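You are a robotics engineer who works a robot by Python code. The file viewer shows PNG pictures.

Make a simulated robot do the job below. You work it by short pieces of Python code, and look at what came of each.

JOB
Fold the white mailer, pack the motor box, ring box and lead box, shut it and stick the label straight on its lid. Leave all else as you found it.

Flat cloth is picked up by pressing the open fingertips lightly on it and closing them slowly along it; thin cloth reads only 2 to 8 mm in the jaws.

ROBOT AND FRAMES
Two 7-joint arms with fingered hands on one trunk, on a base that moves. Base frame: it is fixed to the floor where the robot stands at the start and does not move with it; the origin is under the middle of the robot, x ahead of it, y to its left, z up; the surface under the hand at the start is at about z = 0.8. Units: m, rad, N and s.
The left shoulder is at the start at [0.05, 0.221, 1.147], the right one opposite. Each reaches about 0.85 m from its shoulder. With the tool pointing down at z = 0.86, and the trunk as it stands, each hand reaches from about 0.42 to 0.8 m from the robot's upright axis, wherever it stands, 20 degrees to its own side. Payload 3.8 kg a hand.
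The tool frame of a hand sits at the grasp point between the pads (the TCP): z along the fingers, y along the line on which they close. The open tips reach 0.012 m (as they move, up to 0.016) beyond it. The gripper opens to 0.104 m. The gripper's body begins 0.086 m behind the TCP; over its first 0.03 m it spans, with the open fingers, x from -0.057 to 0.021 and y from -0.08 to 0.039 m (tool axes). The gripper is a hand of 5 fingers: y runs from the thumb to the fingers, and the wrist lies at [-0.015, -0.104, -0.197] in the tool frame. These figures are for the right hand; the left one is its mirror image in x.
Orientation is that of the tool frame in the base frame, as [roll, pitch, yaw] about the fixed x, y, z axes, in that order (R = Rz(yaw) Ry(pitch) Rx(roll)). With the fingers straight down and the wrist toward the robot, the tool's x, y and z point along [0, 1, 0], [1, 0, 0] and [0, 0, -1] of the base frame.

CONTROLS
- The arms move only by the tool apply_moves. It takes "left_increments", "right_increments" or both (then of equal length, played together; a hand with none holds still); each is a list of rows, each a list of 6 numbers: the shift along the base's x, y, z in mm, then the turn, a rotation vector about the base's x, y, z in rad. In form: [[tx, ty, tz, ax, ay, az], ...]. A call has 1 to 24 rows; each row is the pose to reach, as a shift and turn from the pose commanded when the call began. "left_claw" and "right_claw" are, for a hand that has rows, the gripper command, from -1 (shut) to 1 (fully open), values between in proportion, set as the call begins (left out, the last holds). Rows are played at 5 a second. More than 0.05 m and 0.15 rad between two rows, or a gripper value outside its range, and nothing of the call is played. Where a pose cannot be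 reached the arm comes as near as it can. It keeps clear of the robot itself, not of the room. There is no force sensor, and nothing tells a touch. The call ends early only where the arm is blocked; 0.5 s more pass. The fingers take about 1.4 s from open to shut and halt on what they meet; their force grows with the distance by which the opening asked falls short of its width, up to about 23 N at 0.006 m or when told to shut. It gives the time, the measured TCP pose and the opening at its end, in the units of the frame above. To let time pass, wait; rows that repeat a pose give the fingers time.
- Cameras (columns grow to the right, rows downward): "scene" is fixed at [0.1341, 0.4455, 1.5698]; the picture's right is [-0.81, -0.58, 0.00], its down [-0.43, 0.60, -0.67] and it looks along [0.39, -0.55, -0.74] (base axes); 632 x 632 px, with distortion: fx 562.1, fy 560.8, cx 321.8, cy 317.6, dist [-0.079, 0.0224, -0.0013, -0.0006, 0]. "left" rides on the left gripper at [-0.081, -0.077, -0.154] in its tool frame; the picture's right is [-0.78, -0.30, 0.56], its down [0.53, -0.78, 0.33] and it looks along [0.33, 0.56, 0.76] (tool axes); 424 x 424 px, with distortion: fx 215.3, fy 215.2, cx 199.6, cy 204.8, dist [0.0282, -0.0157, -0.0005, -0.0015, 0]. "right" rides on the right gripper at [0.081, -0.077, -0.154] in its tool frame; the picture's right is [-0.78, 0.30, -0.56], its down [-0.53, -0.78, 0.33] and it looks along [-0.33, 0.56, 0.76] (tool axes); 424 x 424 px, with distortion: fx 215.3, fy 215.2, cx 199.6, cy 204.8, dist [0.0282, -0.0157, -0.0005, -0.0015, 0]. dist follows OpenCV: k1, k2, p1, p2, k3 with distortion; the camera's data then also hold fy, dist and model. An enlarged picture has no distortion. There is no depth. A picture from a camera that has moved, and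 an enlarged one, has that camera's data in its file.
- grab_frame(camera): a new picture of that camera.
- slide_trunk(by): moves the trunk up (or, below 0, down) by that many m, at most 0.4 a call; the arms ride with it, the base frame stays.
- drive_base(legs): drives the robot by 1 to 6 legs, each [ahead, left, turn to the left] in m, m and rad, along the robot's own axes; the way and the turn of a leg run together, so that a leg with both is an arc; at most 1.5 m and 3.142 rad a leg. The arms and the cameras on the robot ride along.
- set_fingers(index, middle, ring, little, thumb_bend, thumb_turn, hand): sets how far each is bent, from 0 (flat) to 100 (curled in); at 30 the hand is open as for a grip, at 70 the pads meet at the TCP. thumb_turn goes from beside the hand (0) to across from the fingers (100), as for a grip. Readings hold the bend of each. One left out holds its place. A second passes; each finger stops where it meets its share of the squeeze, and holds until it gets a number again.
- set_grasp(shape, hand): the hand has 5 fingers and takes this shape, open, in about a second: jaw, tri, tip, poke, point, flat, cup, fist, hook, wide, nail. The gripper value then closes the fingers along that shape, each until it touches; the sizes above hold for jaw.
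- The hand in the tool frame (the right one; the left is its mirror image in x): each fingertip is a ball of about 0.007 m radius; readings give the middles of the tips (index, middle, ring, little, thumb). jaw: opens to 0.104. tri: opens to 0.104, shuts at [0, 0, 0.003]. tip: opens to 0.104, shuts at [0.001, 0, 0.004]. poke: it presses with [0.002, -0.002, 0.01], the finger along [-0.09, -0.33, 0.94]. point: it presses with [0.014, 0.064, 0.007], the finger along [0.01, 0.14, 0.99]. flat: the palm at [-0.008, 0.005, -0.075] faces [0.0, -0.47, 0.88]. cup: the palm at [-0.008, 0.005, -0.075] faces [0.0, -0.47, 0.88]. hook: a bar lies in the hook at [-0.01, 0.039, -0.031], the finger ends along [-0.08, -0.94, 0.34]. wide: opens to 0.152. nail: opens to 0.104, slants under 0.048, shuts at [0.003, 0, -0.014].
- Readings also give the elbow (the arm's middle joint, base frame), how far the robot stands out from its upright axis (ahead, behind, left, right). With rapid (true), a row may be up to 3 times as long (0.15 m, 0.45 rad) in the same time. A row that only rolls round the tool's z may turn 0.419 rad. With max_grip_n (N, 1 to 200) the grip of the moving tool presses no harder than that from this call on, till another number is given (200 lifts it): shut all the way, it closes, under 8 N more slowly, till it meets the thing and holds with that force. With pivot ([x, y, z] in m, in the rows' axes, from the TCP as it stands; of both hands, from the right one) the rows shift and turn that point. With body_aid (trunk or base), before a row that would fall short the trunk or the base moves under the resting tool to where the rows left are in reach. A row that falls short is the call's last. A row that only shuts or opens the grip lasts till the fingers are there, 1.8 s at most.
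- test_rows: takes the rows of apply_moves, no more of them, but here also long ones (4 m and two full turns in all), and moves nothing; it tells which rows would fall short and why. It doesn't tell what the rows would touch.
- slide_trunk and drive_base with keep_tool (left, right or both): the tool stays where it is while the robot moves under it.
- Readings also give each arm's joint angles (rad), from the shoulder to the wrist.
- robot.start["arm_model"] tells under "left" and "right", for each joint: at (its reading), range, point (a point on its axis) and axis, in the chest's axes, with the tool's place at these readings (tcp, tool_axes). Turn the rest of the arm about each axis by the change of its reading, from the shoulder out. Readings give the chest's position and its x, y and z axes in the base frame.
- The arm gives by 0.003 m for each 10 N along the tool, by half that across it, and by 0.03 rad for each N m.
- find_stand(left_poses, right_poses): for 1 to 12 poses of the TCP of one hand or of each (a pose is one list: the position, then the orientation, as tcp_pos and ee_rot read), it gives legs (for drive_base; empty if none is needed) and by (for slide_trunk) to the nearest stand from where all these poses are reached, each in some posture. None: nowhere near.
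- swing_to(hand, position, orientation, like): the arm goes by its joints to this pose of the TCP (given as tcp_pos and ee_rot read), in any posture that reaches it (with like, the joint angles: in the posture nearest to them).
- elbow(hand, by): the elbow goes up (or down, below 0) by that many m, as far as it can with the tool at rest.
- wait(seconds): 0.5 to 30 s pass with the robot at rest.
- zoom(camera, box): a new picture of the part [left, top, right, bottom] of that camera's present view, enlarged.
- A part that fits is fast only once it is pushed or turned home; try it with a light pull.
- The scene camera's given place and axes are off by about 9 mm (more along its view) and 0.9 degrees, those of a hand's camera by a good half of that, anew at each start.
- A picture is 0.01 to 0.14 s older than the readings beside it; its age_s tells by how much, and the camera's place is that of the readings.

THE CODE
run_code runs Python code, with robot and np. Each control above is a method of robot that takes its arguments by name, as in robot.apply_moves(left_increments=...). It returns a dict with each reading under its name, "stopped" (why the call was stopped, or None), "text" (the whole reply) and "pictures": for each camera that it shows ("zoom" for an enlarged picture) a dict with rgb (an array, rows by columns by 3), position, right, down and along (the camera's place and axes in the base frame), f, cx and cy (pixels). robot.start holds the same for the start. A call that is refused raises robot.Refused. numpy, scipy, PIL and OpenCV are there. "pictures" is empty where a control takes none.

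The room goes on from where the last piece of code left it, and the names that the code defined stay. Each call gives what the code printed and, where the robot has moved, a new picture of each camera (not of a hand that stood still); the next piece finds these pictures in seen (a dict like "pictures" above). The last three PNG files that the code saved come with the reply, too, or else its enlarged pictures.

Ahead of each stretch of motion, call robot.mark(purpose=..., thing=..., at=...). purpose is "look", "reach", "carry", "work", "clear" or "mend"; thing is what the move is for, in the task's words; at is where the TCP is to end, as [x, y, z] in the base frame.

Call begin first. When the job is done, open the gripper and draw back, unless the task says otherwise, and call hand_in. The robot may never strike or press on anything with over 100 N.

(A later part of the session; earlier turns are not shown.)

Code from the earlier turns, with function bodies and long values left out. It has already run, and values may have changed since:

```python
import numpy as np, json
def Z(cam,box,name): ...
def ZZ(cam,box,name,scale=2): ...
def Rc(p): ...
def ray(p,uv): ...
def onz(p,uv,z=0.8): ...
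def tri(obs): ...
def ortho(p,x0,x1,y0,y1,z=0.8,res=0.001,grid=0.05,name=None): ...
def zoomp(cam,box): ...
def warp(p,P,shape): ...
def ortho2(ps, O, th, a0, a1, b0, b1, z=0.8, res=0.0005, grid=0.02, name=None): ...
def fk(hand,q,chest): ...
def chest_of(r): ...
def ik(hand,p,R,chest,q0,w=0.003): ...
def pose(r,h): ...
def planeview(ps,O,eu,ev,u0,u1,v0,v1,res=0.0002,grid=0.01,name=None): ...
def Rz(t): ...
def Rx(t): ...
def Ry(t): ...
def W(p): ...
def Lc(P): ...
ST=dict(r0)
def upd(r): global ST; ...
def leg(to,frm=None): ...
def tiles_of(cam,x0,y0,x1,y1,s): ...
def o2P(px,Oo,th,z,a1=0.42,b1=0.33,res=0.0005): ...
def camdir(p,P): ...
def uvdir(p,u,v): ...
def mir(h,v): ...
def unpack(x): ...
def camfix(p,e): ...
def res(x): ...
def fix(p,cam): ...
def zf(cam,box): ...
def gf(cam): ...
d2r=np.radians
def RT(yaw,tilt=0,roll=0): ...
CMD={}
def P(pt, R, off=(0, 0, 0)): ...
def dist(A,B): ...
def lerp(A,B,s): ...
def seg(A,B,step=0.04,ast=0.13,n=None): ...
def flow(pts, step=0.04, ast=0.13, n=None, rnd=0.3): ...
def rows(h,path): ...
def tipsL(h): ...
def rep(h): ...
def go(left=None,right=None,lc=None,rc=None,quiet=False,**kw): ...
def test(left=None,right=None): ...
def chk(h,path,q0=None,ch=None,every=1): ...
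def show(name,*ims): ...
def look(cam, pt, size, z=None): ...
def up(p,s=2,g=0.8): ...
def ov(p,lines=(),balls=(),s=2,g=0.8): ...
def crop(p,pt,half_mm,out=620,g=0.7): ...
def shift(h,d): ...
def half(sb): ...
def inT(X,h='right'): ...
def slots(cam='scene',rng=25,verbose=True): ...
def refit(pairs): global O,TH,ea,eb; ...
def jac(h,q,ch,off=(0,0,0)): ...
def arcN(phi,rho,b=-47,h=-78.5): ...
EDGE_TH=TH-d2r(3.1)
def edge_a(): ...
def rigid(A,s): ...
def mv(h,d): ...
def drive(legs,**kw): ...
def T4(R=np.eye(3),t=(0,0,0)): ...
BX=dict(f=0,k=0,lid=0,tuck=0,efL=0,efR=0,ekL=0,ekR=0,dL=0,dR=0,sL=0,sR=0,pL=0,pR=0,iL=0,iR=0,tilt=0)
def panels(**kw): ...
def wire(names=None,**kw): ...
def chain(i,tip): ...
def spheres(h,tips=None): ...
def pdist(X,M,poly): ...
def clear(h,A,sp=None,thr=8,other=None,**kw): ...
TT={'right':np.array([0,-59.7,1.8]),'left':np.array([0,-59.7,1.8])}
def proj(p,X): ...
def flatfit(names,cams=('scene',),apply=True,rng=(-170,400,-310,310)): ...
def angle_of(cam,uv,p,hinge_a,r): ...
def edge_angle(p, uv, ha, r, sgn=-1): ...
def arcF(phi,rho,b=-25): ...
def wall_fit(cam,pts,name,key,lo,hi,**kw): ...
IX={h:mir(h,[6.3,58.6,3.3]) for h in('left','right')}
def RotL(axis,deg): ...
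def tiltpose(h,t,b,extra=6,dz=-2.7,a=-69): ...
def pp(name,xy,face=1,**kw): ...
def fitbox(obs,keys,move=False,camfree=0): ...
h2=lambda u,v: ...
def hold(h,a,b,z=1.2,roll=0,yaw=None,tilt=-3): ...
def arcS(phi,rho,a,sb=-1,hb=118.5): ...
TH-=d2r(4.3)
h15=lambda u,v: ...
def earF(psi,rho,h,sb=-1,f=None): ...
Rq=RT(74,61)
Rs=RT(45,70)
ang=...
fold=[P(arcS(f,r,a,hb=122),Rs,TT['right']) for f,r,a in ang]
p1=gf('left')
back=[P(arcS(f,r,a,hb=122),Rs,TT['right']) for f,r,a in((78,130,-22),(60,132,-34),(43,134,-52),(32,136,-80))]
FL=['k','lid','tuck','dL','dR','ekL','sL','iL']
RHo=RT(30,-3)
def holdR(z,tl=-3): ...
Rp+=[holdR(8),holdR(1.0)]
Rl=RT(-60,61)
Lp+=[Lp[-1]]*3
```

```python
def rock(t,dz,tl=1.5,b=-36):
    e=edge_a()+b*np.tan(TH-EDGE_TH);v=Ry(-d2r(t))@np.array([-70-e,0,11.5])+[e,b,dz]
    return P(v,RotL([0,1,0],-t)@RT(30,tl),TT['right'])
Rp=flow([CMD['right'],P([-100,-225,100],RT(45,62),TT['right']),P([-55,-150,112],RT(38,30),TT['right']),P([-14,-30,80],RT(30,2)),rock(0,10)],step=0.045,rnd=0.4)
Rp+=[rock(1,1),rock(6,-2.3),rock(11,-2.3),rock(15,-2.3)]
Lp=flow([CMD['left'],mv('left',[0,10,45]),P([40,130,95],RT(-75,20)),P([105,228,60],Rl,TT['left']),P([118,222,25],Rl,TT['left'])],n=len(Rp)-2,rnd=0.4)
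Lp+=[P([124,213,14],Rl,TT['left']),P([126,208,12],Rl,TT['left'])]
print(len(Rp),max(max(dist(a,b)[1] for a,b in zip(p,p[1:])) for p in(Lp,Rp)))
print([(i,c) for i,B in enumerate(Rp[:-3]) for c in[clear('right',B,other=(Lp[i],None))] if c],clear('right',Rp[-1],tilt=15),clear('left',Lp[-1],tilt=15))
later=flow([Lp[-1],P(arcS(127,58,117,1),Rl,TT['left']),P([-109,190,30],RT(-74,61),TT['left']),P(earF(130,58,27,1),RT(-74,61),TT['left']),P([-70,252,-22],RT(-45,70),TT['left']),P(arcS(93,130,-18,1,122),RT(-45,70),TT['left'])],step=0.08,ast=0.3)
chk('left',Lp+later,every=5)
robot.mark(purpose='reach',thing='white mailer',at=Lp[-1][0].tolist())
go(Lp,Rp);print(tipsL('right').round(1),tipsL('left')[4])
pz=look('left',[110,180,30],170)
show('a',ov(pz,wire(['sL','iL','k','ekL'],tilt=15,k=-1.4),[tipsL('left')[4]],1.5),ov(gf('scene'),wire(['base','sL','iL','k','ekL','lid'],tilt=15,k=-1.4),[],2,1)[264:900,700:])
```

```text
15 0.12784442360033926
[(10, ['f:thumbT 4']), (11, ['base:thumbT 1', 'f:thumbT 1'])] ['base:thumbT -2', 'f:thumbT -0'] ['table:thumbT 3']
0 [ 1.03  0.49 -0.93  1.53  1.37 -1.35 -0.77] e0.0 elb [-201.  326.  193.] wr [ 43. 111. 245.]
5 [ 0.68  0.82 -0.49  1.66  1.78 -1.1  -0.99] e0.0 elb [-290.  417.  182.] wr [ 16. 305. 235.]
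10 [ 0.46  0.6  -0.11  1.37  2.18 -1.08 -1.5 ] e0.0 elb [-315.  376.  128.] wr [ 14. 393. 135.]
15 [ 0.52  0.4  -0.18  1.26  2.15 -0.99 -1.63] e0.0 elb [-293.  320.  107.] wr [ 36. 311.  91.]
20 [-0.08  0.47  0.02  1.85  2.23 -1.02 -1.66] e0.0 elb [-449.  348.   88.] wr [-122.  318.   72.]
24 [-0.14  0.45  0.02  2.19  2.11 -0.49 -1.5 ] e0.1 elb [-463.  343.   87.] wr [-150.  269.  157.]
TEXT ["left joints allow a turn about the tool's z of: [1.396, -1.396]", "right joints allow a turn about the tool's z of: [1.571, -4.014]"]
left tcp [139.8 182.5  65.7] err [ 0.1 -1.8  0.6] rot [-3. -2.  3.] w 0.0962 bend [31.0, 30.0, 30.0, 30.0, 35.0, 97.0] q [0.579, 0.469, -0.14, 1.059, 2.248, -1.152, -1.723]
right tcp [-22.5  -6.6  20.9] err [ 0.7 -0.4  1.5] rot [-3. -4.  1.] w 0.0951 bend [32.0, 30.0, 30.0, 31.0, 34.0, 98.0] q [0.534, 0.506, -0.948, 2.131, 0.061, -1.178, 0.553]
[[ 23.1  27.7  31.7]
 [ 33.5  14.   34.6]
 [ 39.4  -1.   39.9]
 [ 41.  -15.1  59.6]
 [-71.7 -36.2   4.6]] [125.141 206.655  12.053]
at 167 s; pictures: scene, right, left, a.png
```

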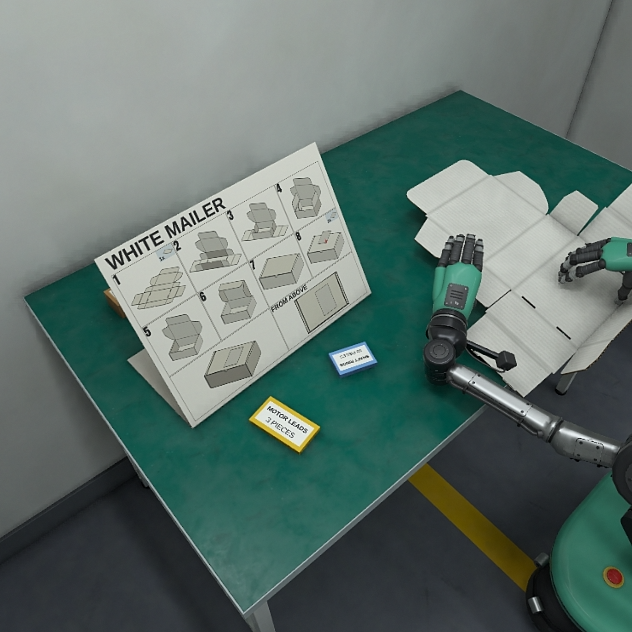

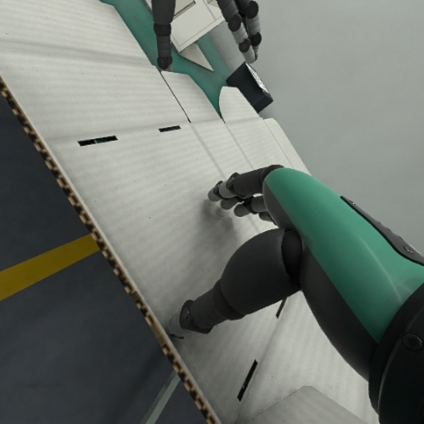

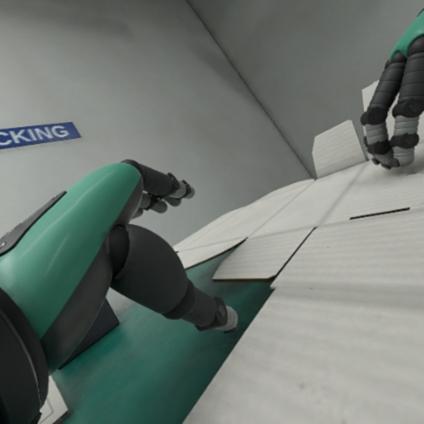

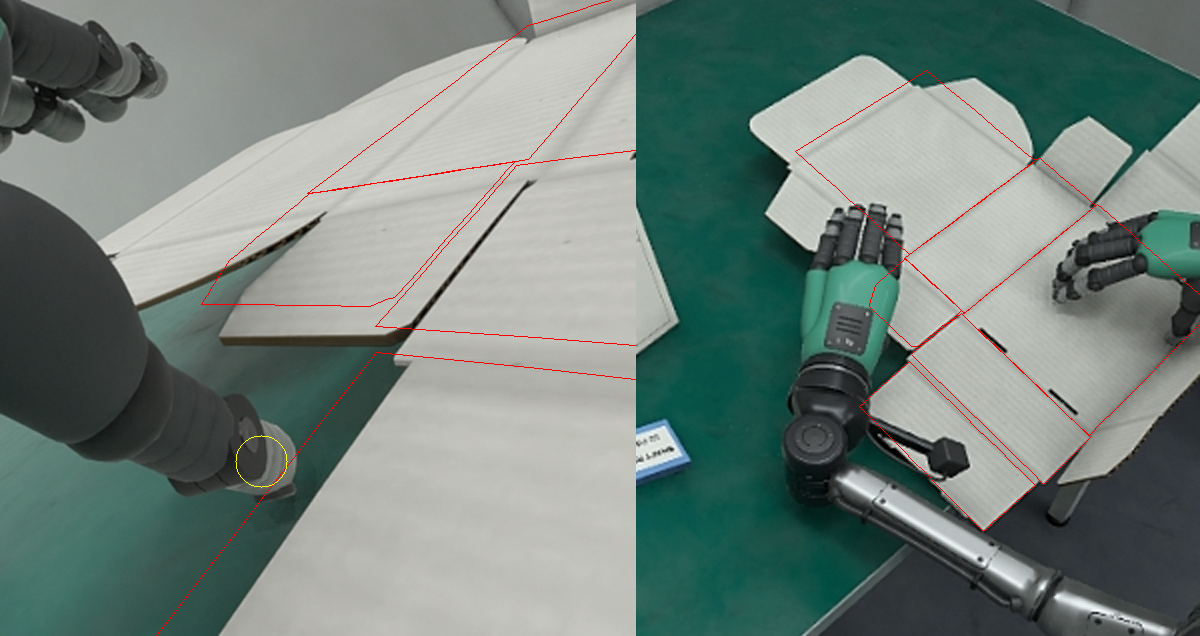

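```python
x=fitbox([(pz,h15(221,337),'ekL',(74,-60.7),1),(pz,h15(388,332),'ekL',(74,-7.5),1),(pz,h15(394,359),'sL',(77.7,-80.4),1),(pz,h15(533,180),'base',(79.5,119),1),(pz,h15(324,212),'lid',(1,110.4),1)],['tilt'],move=True)
def holdR(z,tl=-3): return P([29,28,z],RT(30,tl),IX['right'])
Lp=[P([128,202,12],Rl,TT['left']),P([130,191,12],Rl,TT['left']),P([131,181,12],Rl,TT['left']),P([131,175,12],Rl,TT['left'])]
Rp=[rock(16,-3.2)]*4+[lerp(rock(16,-3.2),holdR(1.0),s) for s in(.25,.5,.75,1)]
robot.mark(purpose='work',thing='white mailer',at=P([117,83,47],Rl,TT['left'])[0].tolist())
go(Lp,Rp)
FL=['k','lid','tuck','dL','dR','sL','iL'];flatfit(FL,rng=(-40,420,-200,310));print(edge_a(),np.degrees(TH-EDGE_TH),tipsL('right').round(1),tipsL('left')[4])
pz=look('left',[110,160,30],170)
show('a',ov(pz,wire(['sL','iL','k','ekL'],ekL=25),[tipsL('left')[4]],1.5),ov(gf('scene'),wire(['base','sL','iL','k','lid','tuck']),[],2,1)[264:900,700:])
```

```text
{'tilt': 11.1, 'da': 3.4, 'db': -2.9, 'dth': 1.3} res [1.  0.5 0.9 0.9 0.6]
TEXT ["left joints allow a turn about the tool's z of: [1.571, -1.047]", "right joints allow a turn about the tool's z of: [1.222, -3.316]"]
left tcp [144.8 150.3  66.4] err [ 0.1 -1.   1.3] rot [-2. -2.  1.] w 0.0934 bend [31.0, 30.0, 30.0, 30.0, 38.0, 97.0] q [0.585, 0.436, -0.187, 1.089, 2.243, -1.084, -1.726]
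right tcp [-15.5  -4.   14.9] err [2.9 2.6 7.5] rot [ 16. -37.   2.] w 0.1011 bend [32.0, 31.0, 30.0, 31.0, 30.0, 97.0] q [0.663, 0.401, -0.873, 1.963, 0.412, -1.374, 0.456]
flatfit [ 0.3 -0.4] -0.24 inl 611 of 1294
moved [ 0.3 -0.4] -0.24 O [ 0.19  -0.462  0.799] -11.344927968950632
-46.51484571138942 0.8687811975474001 [[ 30.7  30.7  11.1]
 [ 39.7  15.5  10.9]
 [ 48.9   2.2  14.8]
 [ 56.2 -11.5  33.5]
 [-68.1 -33.8  13.8]] [129.66  172.771  15.947]
at 173 s; pictures: scene, right, left, a.png
```

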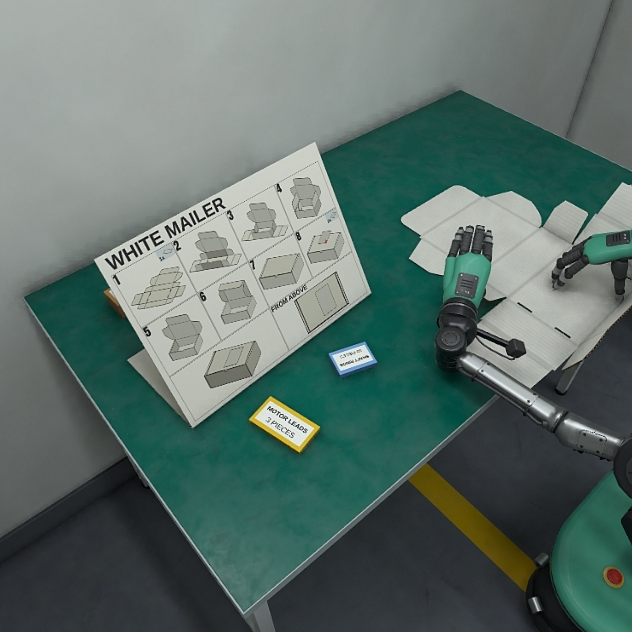

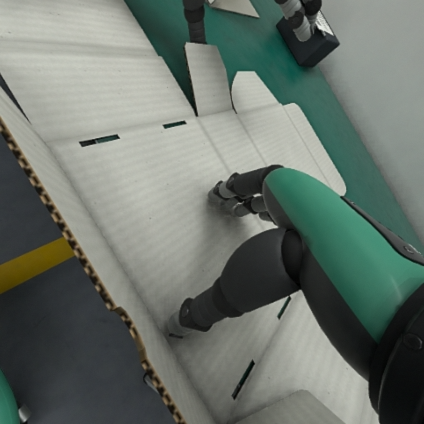

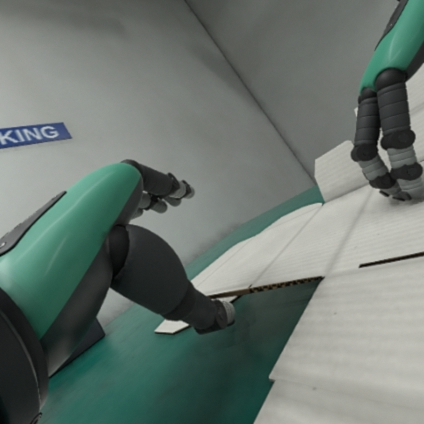

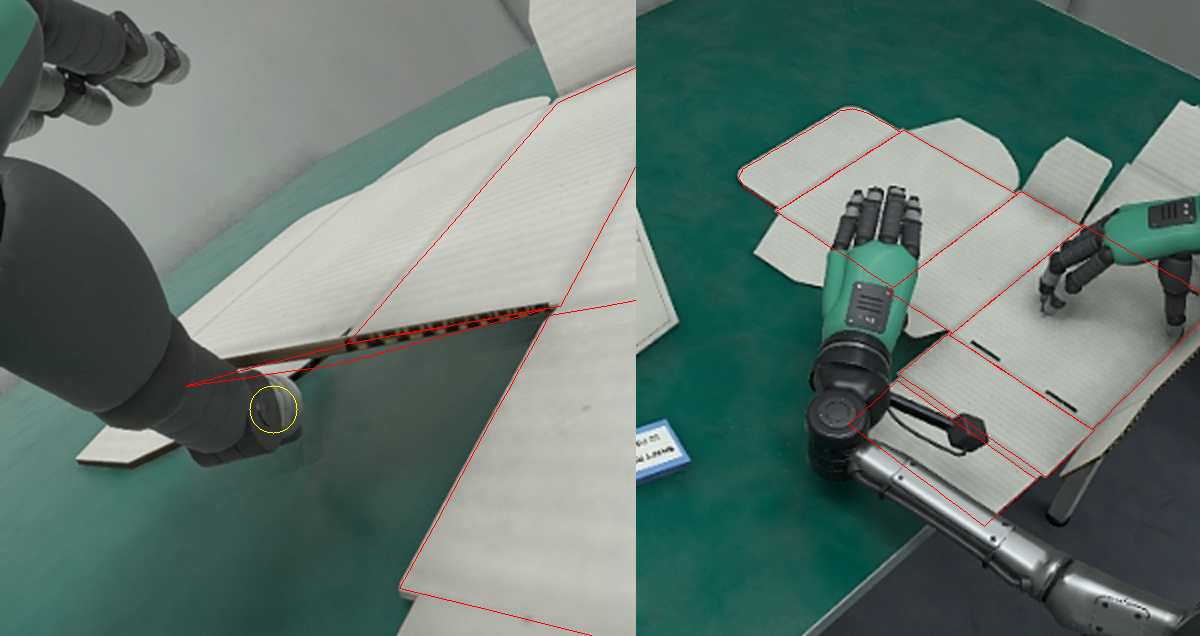

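```python
fold=[P(arcS(f,r,a,1),Rl,TT['left']) for f,r,a in((22,58,128),(45,58,124),(70,58,120),(95,58,118),(114,58,117),(127,58,117))]
print([clear('left',A,ekL=t,other=(pose(ST,'right'),None)) for A,t in zip(fold,(45,55,80,105,125,138))])
Rm=RT(-74,61)
back=[P(arcS(f,r,117,1),Rl,TT['left']) for f,r in((110,60),(85,62),(58,67))]
back+=flow([back[-1],P([85,205,52],Rl,TT['left']),P([-50,228,42],Rm,TT['left']),P([-112,222,26],Rm,TT['left']),P([-122,190,20],Rm,TT['left'])],step=0.045)
BX['ekL']=70;print([(i,c) for i,B in enumerate(back) for c in[clear('left',B)] if c]);test(fold+back)
go(fold,quiet=True);robot.mark(purpose='reach',thing='white mailer',at=back[-1][0].tolist());go(back)
FL=['k','lid','tuck','dL','dR','sL','iL'];flatfit(FL,rng=(-40,420,-200,310));print(edge_a(),np.degrees(TH-EDGE_TH),tipsL('left')[4])
show('a',ov(gf('left'),wire(['f','efL','ekL','sL']),[],1.5),ov(gf('right'),wire(['f','efL','ekL','sL']),[],1.5))
```

```text
[[], ['ekL:thumbT -3'], ['ekL:thumbT -2'], ['ekL:thumbT -1'], ['ekL:thumbT 1'], ['ekL:thumbT 2']]
[(1, ['ekL:thumb2 -4']), (2, ['ekL:thumbT 1'])]
every row is in reach
left fingertips at the last pose, as now bent (base frame): [[0.106, -0.31, 0.922], [0.123, -0.31, 0.923], [0.14, -0.306, 0.926], [0.153, -0.286, 0.933], [0.106, -0.253, 0.824]]
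TEXT ["left joints allow a turn about the tool's z of: [2.094, -1.222]"]
TEXT ["left joints allow a turn about the tool's z of: [1.92, -1.571]"]
left tcp [-112.6  165.    75.1] err [1.8 1.3 2. ] rot [-0.  1.  8.] w 0.1027 bend [31.0, 30.0, 30.0, 30.0, 30.0, 97.0] q [-0.274, 0.637, 0.166, 1.887, 2.393, -1.216, -1.688]
flatfit [0.1 0.6] -0.11 inl 771 of 1334
moved [0.1 0.6] -0.11 O [ 0.19  -0.461  0.799] -11.453511550872845
-46.579089672268594 0.7601976156251873 [-120.567  190.526   21.926]
at 179 s; pictures: scene, left, a.png
```

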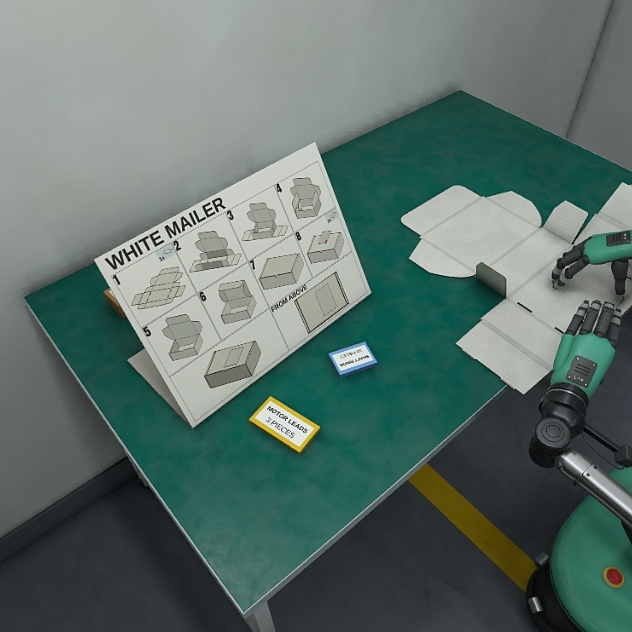

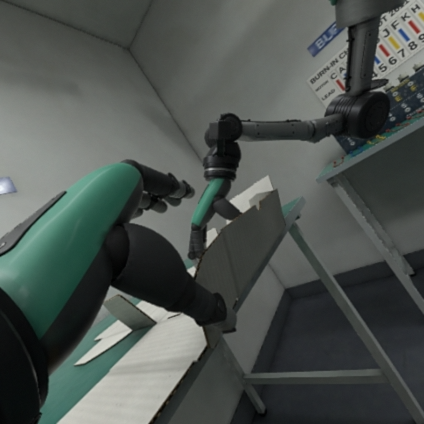

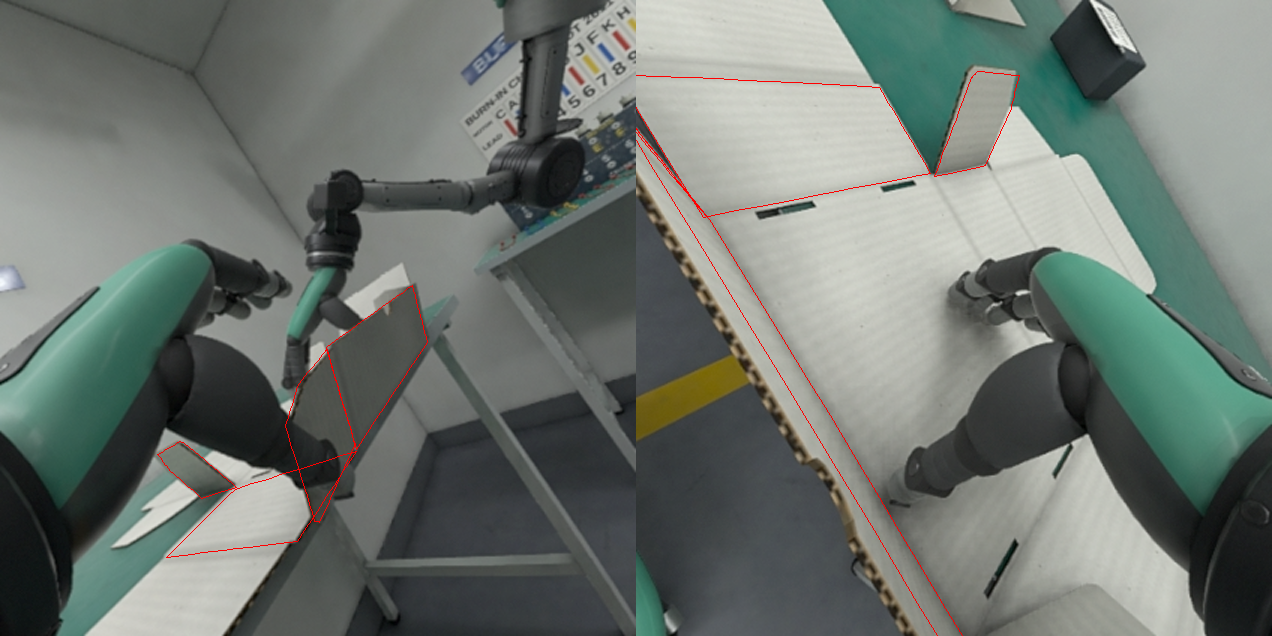

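```python
ang=((-22,62,27),(-8,60,27),(15,59,27),(40,58,27),(65,58,27),(90,58,27),(112,58,27),(130,58,27))
fold=[P(earF(p,r,h,1),Rm,TT['left']) for p,r,h in ang]
print([clear('left',A,efL=a[0]+10,other=(pose(ST,'right'),None)) for A,a in zip(fold,ang)])
Rt=RT(-45,70)
back=[P(earF(p,r,27,1),Rm,TT['left']) for p,r in((110,60),(85,62),(58,68))]
back+=flow([back[-1],P([-85,215,28],RT(-60,66),TT['left']),P([-108,262,-8],Rt,TT['left']),P([-88,262,-26],Rt,TT['left'])],n=6)
t=robot.test_rows(left_increments=rows('left',fold+back))['text'];print(t[:200])
ok=all('HAND' not in c or float(c.split()[-1])>8 for A,a in zip(fold,ang) for c in clear('left',A,other=(pose(ST,'right'),None)))
if ok and t.startswith('every'):
    robot.mark(purpose='work',thing='white mailer',at=fold[-1][0].tolist());go(fold,quiet=True)
    robot.mark(purpose='reach',thing='white mailer',at=back[-1][0].tolist());go(back);BX['efL']=70
    flatfit(FL,rng=(-40,420,-200,310));print(edge_a(),np.degrees(TH-EDGE_TH),tipsL('left')[4])
    show('a',ov(gf('left'),wire(['f','efL','ekL','sL','iL']),[],1.5),ov(gf('right'),wire(['f','efL','ekL','sL']),[],1.5))
```

```text
[['efL:thumb2 -2'], ['efL:thumbT 0'], ['efL:thumbT 0'], ['efL:thumbT 0'], ['efL:thumbT 0'], ['efL:thumbT 0'], ['efL:thumbT 0'], ['efL:thumbT 0', 'HAND indexT-palm 16']]
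every row is in reach
left fingertips at the last pose, as now bent (base frame): [[0.173, -0.225, 0.884], [0.188, -0.217, 0.885], [0.201, -0.204, 0.888], [0.203, -0.18, 0.891], [0.156, -0.188, 0.774]
TEXT ["left joints allow a turn about the tool's z of: [2.269, -1.396]"]
TEXT ["left joints allow a turn about the tool's z of: [1.745, -1.92]"]
left tcp [-72.9 246.8  33.3] err [ 1.9 -2.   2.6] rot [-2. -6.  4.] w 0.0981 bend [31.0, 30.0, 30.0, 30.0, 33.0, 97.0] q [-0.337, 0.34, 0.346, 1.724, 2.473, -1.14, -1.957]
flatfit [0.7 0.4] -0.19 inl 776 of 1297
moved [0.7 0.4] -0.19 O [ 0.191 -0.461  0.799] -11.639034265543673
-47.27311330164093 0.5746749009543601 [-87.    259.197 -22.548]
at 184 s; pictures: scene, left, a.png
```

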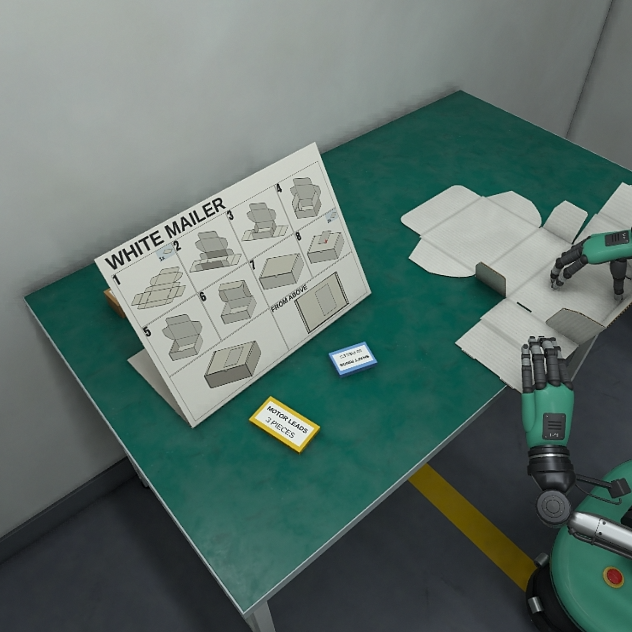

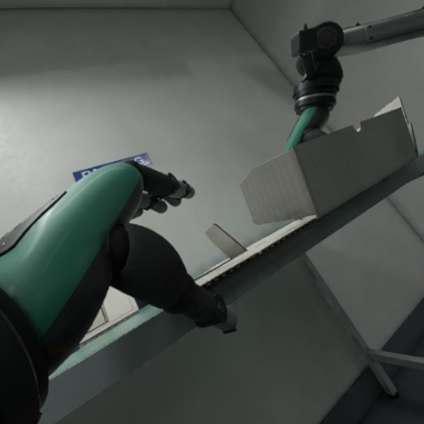

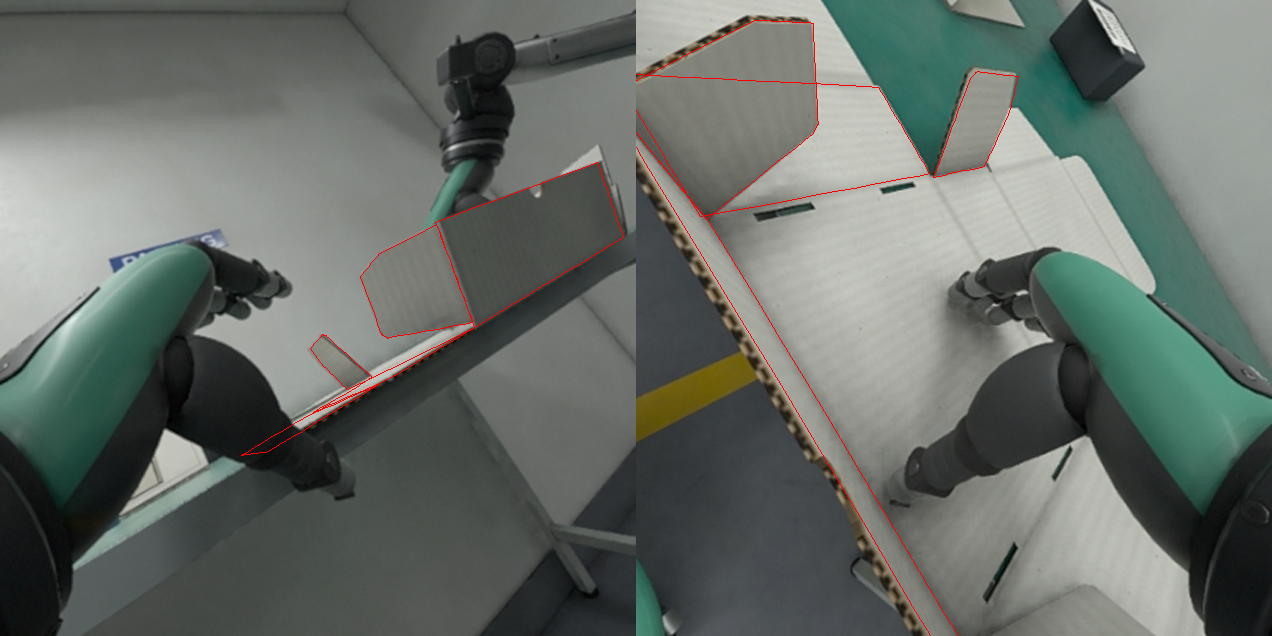

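```python
import inspect
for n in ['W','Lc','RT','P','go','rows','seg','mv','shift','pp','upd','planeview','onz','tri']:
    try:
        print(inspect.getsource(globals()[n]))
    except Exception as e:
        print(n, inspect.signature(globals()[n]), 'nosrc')
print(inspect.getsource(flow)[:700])
s=gf('scene');l=gf('left');r=gf('right')
show('a',ov(s,wire(),s=1.5))
show('b',ov(l,wire()),ov(r,wire()))
rep('left');rep('right');print(tipsL('left').round(1));print(tipsL('right').round(1))
```

```text
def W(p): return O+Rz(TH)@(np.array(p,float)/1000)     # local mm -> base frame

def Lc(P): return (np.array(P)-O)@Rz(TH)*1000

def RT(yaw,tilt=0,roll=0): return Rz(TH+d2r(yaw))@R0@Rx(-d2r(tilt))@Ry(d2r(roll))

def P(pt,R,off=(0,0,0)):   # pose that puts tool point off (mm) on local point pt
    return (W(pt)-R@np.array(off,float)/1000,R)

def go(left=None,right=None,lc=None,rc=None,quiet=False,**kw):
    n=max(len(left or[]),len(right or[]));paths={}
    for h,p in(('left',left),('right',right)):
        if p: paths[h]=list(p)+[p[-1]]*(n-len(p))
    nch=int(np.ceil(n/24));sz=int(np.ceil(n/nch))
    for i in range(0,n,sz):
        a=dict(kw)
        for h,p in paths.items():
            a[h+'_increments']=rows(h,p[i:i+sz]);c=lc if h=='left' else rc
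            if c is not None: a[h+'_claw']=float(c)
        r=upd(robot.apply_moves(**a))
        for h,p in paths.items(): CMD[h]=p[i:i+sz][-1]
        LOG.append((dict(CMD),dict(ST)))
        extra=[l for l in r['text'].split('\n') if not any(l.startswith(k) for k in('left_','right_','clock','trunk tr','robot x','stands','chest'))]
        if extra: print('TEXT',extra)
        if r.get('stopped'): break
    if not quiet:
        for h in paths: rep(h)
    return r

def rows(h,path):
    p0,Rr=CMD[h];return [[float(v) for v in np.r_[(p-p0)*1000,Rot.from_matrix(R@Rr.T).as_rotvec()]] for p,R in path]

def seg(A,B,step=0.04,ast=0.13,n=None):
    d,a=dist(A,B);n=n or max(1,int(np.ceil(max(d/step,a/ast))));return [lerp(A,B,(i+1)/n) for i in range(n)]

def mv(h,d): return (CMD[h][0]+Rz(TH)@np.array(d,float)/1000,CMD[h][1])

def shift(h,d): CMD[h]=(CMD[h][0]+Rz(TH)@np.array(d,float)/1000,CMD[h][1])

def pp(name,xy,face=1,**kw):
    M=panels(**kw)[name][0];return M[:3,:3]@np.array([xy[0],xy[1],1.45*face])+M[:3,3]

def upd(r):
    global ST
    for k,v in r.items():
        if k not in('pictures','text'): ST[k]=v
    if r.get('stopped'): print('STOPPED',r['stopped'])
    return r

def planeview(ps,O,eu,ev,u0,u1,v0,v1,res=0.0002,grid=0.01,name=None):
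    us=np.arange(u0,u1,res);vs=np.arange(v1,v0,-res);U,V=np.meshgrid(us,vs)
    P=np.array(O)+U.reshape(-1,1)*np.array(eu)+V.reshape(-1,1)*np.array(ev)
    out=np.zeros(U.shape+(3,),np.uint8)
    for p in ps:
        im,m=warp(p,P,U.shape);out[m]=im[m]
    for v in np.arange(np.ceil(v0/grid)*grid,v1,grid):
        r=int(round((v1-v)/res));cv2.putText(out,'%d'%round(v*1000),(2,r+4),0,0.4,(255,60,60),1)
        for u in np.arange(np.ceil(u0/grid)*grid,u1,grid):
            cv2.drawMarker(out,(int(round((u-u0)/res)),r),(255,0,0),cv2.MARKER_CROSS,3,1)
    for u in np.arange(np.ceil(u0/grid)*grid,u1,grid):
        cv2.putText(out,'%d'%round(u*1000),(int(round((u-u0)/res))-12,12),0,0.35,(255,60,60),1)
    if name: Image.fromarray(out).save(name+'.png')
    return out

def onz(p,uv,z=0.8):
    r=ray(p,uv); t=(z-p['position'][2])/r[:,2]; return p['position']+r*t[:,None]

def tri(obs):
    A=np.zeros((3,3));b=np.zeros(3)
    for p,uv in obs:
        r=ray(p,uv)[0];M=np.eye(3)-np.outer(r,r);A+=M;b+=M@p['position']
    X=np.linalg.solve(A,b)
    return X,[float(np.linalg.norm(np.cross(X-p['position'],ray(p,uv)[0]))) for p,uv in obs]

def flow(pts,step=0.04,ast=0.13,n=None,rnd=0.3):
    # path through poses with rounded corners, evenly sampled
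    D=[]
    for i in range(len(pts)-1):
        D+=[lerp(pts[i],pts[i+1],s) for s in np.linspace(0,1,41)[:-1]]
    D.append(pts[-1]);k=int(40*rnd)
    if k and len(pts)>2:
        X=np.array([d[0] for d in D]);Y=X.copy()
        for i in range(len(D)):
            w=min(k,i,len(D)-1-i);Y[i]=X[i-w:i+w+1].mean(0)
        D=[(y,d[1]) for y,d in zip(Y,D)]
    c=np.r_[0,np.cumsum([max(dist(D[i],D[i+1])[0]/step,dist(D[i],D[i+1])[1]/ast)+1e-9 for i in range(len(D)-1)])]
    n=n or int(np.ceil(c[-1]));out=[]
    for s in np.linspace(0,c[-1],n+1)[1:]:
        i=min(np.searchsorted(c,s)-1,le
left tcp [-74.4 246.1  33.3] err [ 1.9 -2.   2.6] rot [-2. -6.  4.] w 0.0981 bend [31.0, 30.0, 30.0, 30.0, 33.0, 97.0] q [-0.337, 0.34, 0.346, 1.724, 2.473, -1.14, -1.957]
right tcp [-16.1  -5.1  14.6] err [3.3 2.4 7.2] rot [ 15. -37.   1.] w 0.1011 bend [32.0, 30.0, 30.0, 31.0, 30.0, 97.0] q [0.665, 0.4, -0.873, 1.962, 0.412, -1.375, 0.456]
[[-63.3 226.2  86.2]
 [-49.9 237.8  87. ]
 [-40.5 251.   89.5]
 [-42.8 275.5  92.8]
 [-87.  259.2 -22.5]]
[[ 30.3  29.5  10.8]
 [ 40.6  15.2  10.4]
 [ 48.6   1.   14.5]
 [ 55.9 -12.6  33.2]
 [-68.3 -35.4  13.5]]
at 184 s; pictures: a.png, b.png
```

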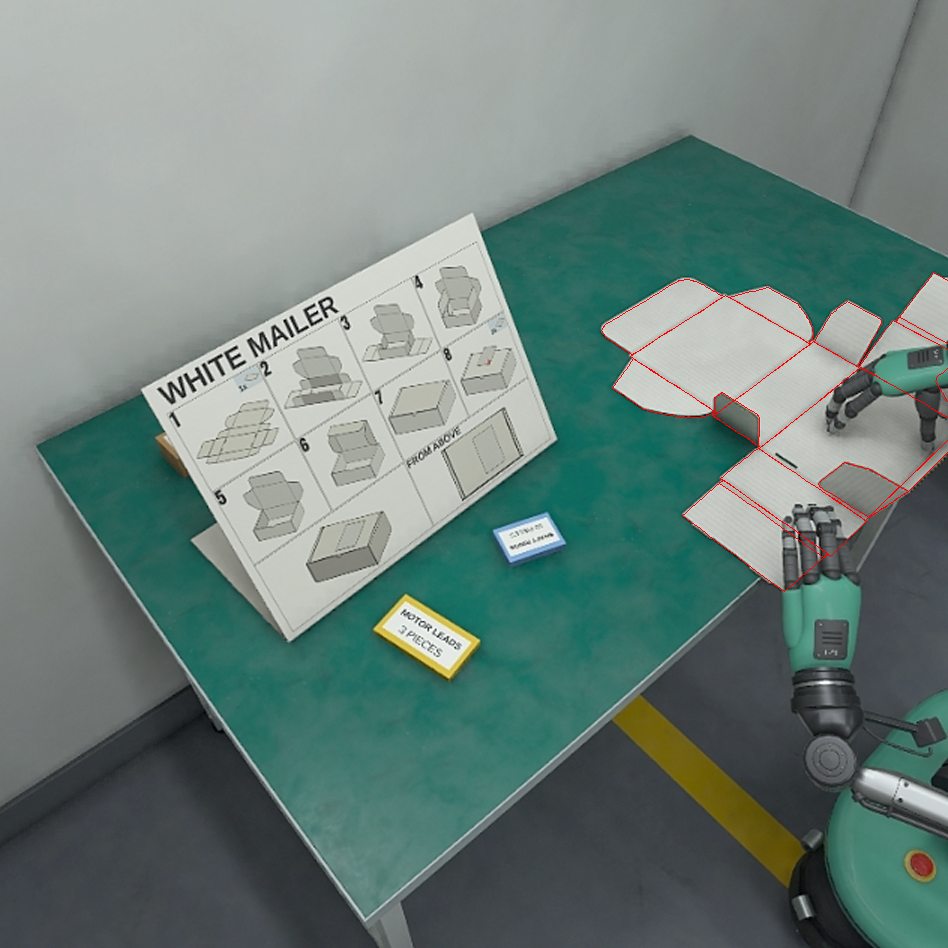

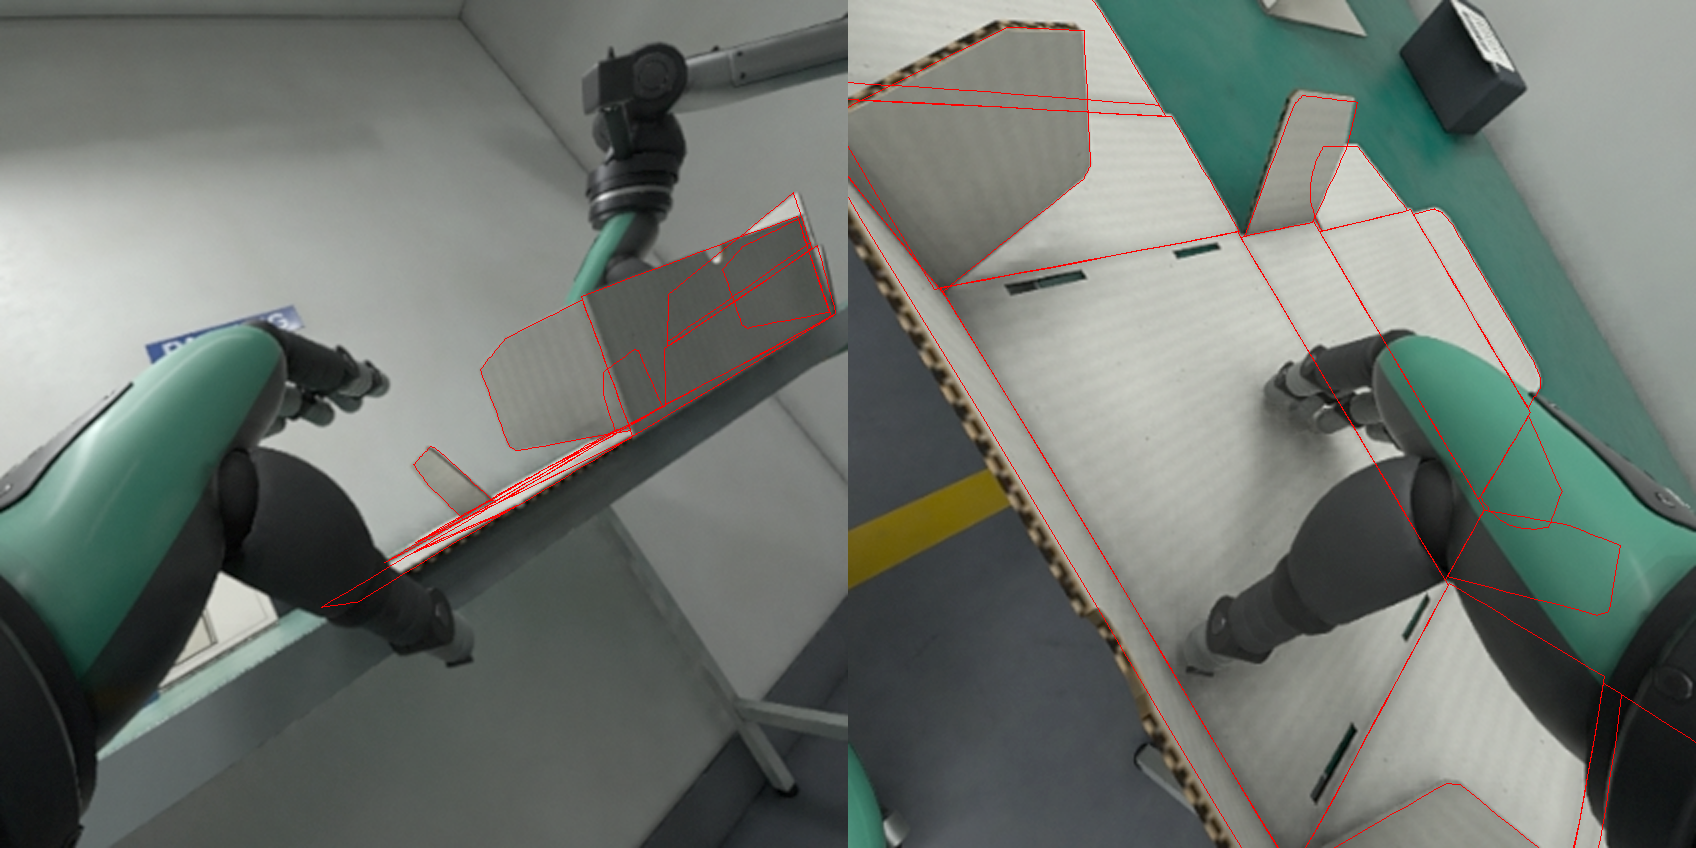

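```python
Rt=RT(-45,70)
keys=((-10,130,-72),(-8.5,130,-64),(-1,130,-63),(10,130,-62),(25,130,-58),(42,130,-50),(60,130,-38),(76,130,-27),(88,130,-20),(93,130,-18))
pathL=[P(arcS(f,r,a,1,122),Rt,TT['left']) for f,r,a in keys]
back=[P(arcS(f,r,a,1,122),Rt,TT['left']) for f,r,a in ((78,130,-22),(60,132,-34),(43,134,-52),(32,136,-80))]
for (f,r,a),A in zip(keys,pathL):
    print(f,clear('left',A,other=(pose(ST,'right'),None),sL=max(0,f+4.5)), clear('right',pose(ST,'right'),sL=max(0,f+4.5),thr=15))
chk('left',pathL+back,every=2)
print([round(dist(a,b)[0]*1000) for a,b in zip([CMD['left']]+pathL+back,pathL+back)])
```

```text
-10 ['iL:thumb2 7'] ['base:middleT -0', 'f:thumbT 4', 'table:middleT 3']
-8.5 ['iL:thumb2 0', 'table:thumbT 8'] ['base:middleT -0', 'f:thumbT 4', 'table:middleT 3']
-1 ['iL:thumb2 -8', 'table:thumbT 7'] ['base:middleT -0', 'f:thumbT 4', 'table:middleT 3']
10 ['iL:thumb2 -5'] ['base:middleT -0', 'f:thumbT 4', 'table:middleT 3']
25 ['iL:thumb1 -3'] ['base:middleT -0', 'f:thumbT 4', 'table:middleT 3']
42 ['iL:thumbT -0'] ['base:middleT -0', 'f:thumbT 4', 'table:middleT 3']
60 ['iL:thumbT -0'] ['base:middleT -0', 'f:thumbT 4', 'table:middleT 3']
76 ['iL:thumbT 0'] ['base:middleT -0', 'f:thumbT 4', 'table:middleT 3']
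88 ['iL:thumbT 0'] ['base:middleT -0', 'f:thumbT 4', 'table:middleT 3']
93 ['iL:thumbT 0'] ['base:middleT -0', 'f:thumbT 4', 'table:middleT 3']
0 [-0.29  0.35  0.31  1.72  2.45 -1.1  -1.94] e0.0 elb [-512.  320.   89.] wr [-204.  404.    5.]
2 [-0.28  0.38  0.32  1.76  2.45 -1.06 -1.89] e0.0 elb [-508.  327.   91.] wr [-195.  406.   25.]
4 [-0.32  0.42  0.34  1.95  2.44 -0.93 -1.76] e0.0 elb [-515.  340.   99.] wr [-190.  394.   83.]
6 [-0.26  0.49  0.24  2.13  2.36 -0.68 -1.63] e0.0 elb [-497.  355.  102.] wr [-170.  341.  140.]
8 [-0.15  0.53  0.04  2.18  2.25 -0.47 -1.57] e0.0 elb [-466.  359.   97.] wr [-152.  280.  157.]
10 [-0.18  0.52  0.11  2.16  2.29 -0.54 -1.58] e0.0 elb [-474.  360.   99.] wr [-154.  303.  155.]
12 [-0.32  0.46  0.33  2.07  2.41 -0.81 -1.68] e0.0 elb [-512.  349.  103.] wr [-184.  374.  119.]
13 [-0.41  0.41  0.39  2.05  2.44 -0.92 -1.74] e0.0 elb [-537.  338.  108.] wr [-212.  391.  100.]
[21, 9, 17, 25, 34, 39, 42, 38, 28, 12, 34, 43, 43, 38]
at 184 s; pictures: none, as the robot has not moved
```

```python
robot.mark(purpose='work',thing='white mailer: raise left side wall',at=pathL[-1][0].tolist())
go(left=pathL)
s=gf('scene');l=gf('left');r=gf('right')
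show('a',ov(s,wire(sL=97),s=1.5))
show('b',ov(l,wire(sL=97)),ov(r,wire(sL=97)))
```

```text
TEXT ["left joints allow a turn about the tool's z of: [3.84, -1.222]"]
left tcp [ -5.  103.4 190.1] err [-0.2  1.4  2.1] rot [ 2. -4.  6.] w 0.0928 bend [31.0, 30.0, 30.0, 30.0, 38.0, 98.0] q [-0.129, 0.529, -0.002, 2.192, 2.229, -0.436, -1.576]
at 187 s; pictures: scene, left, a.png, b.png
```

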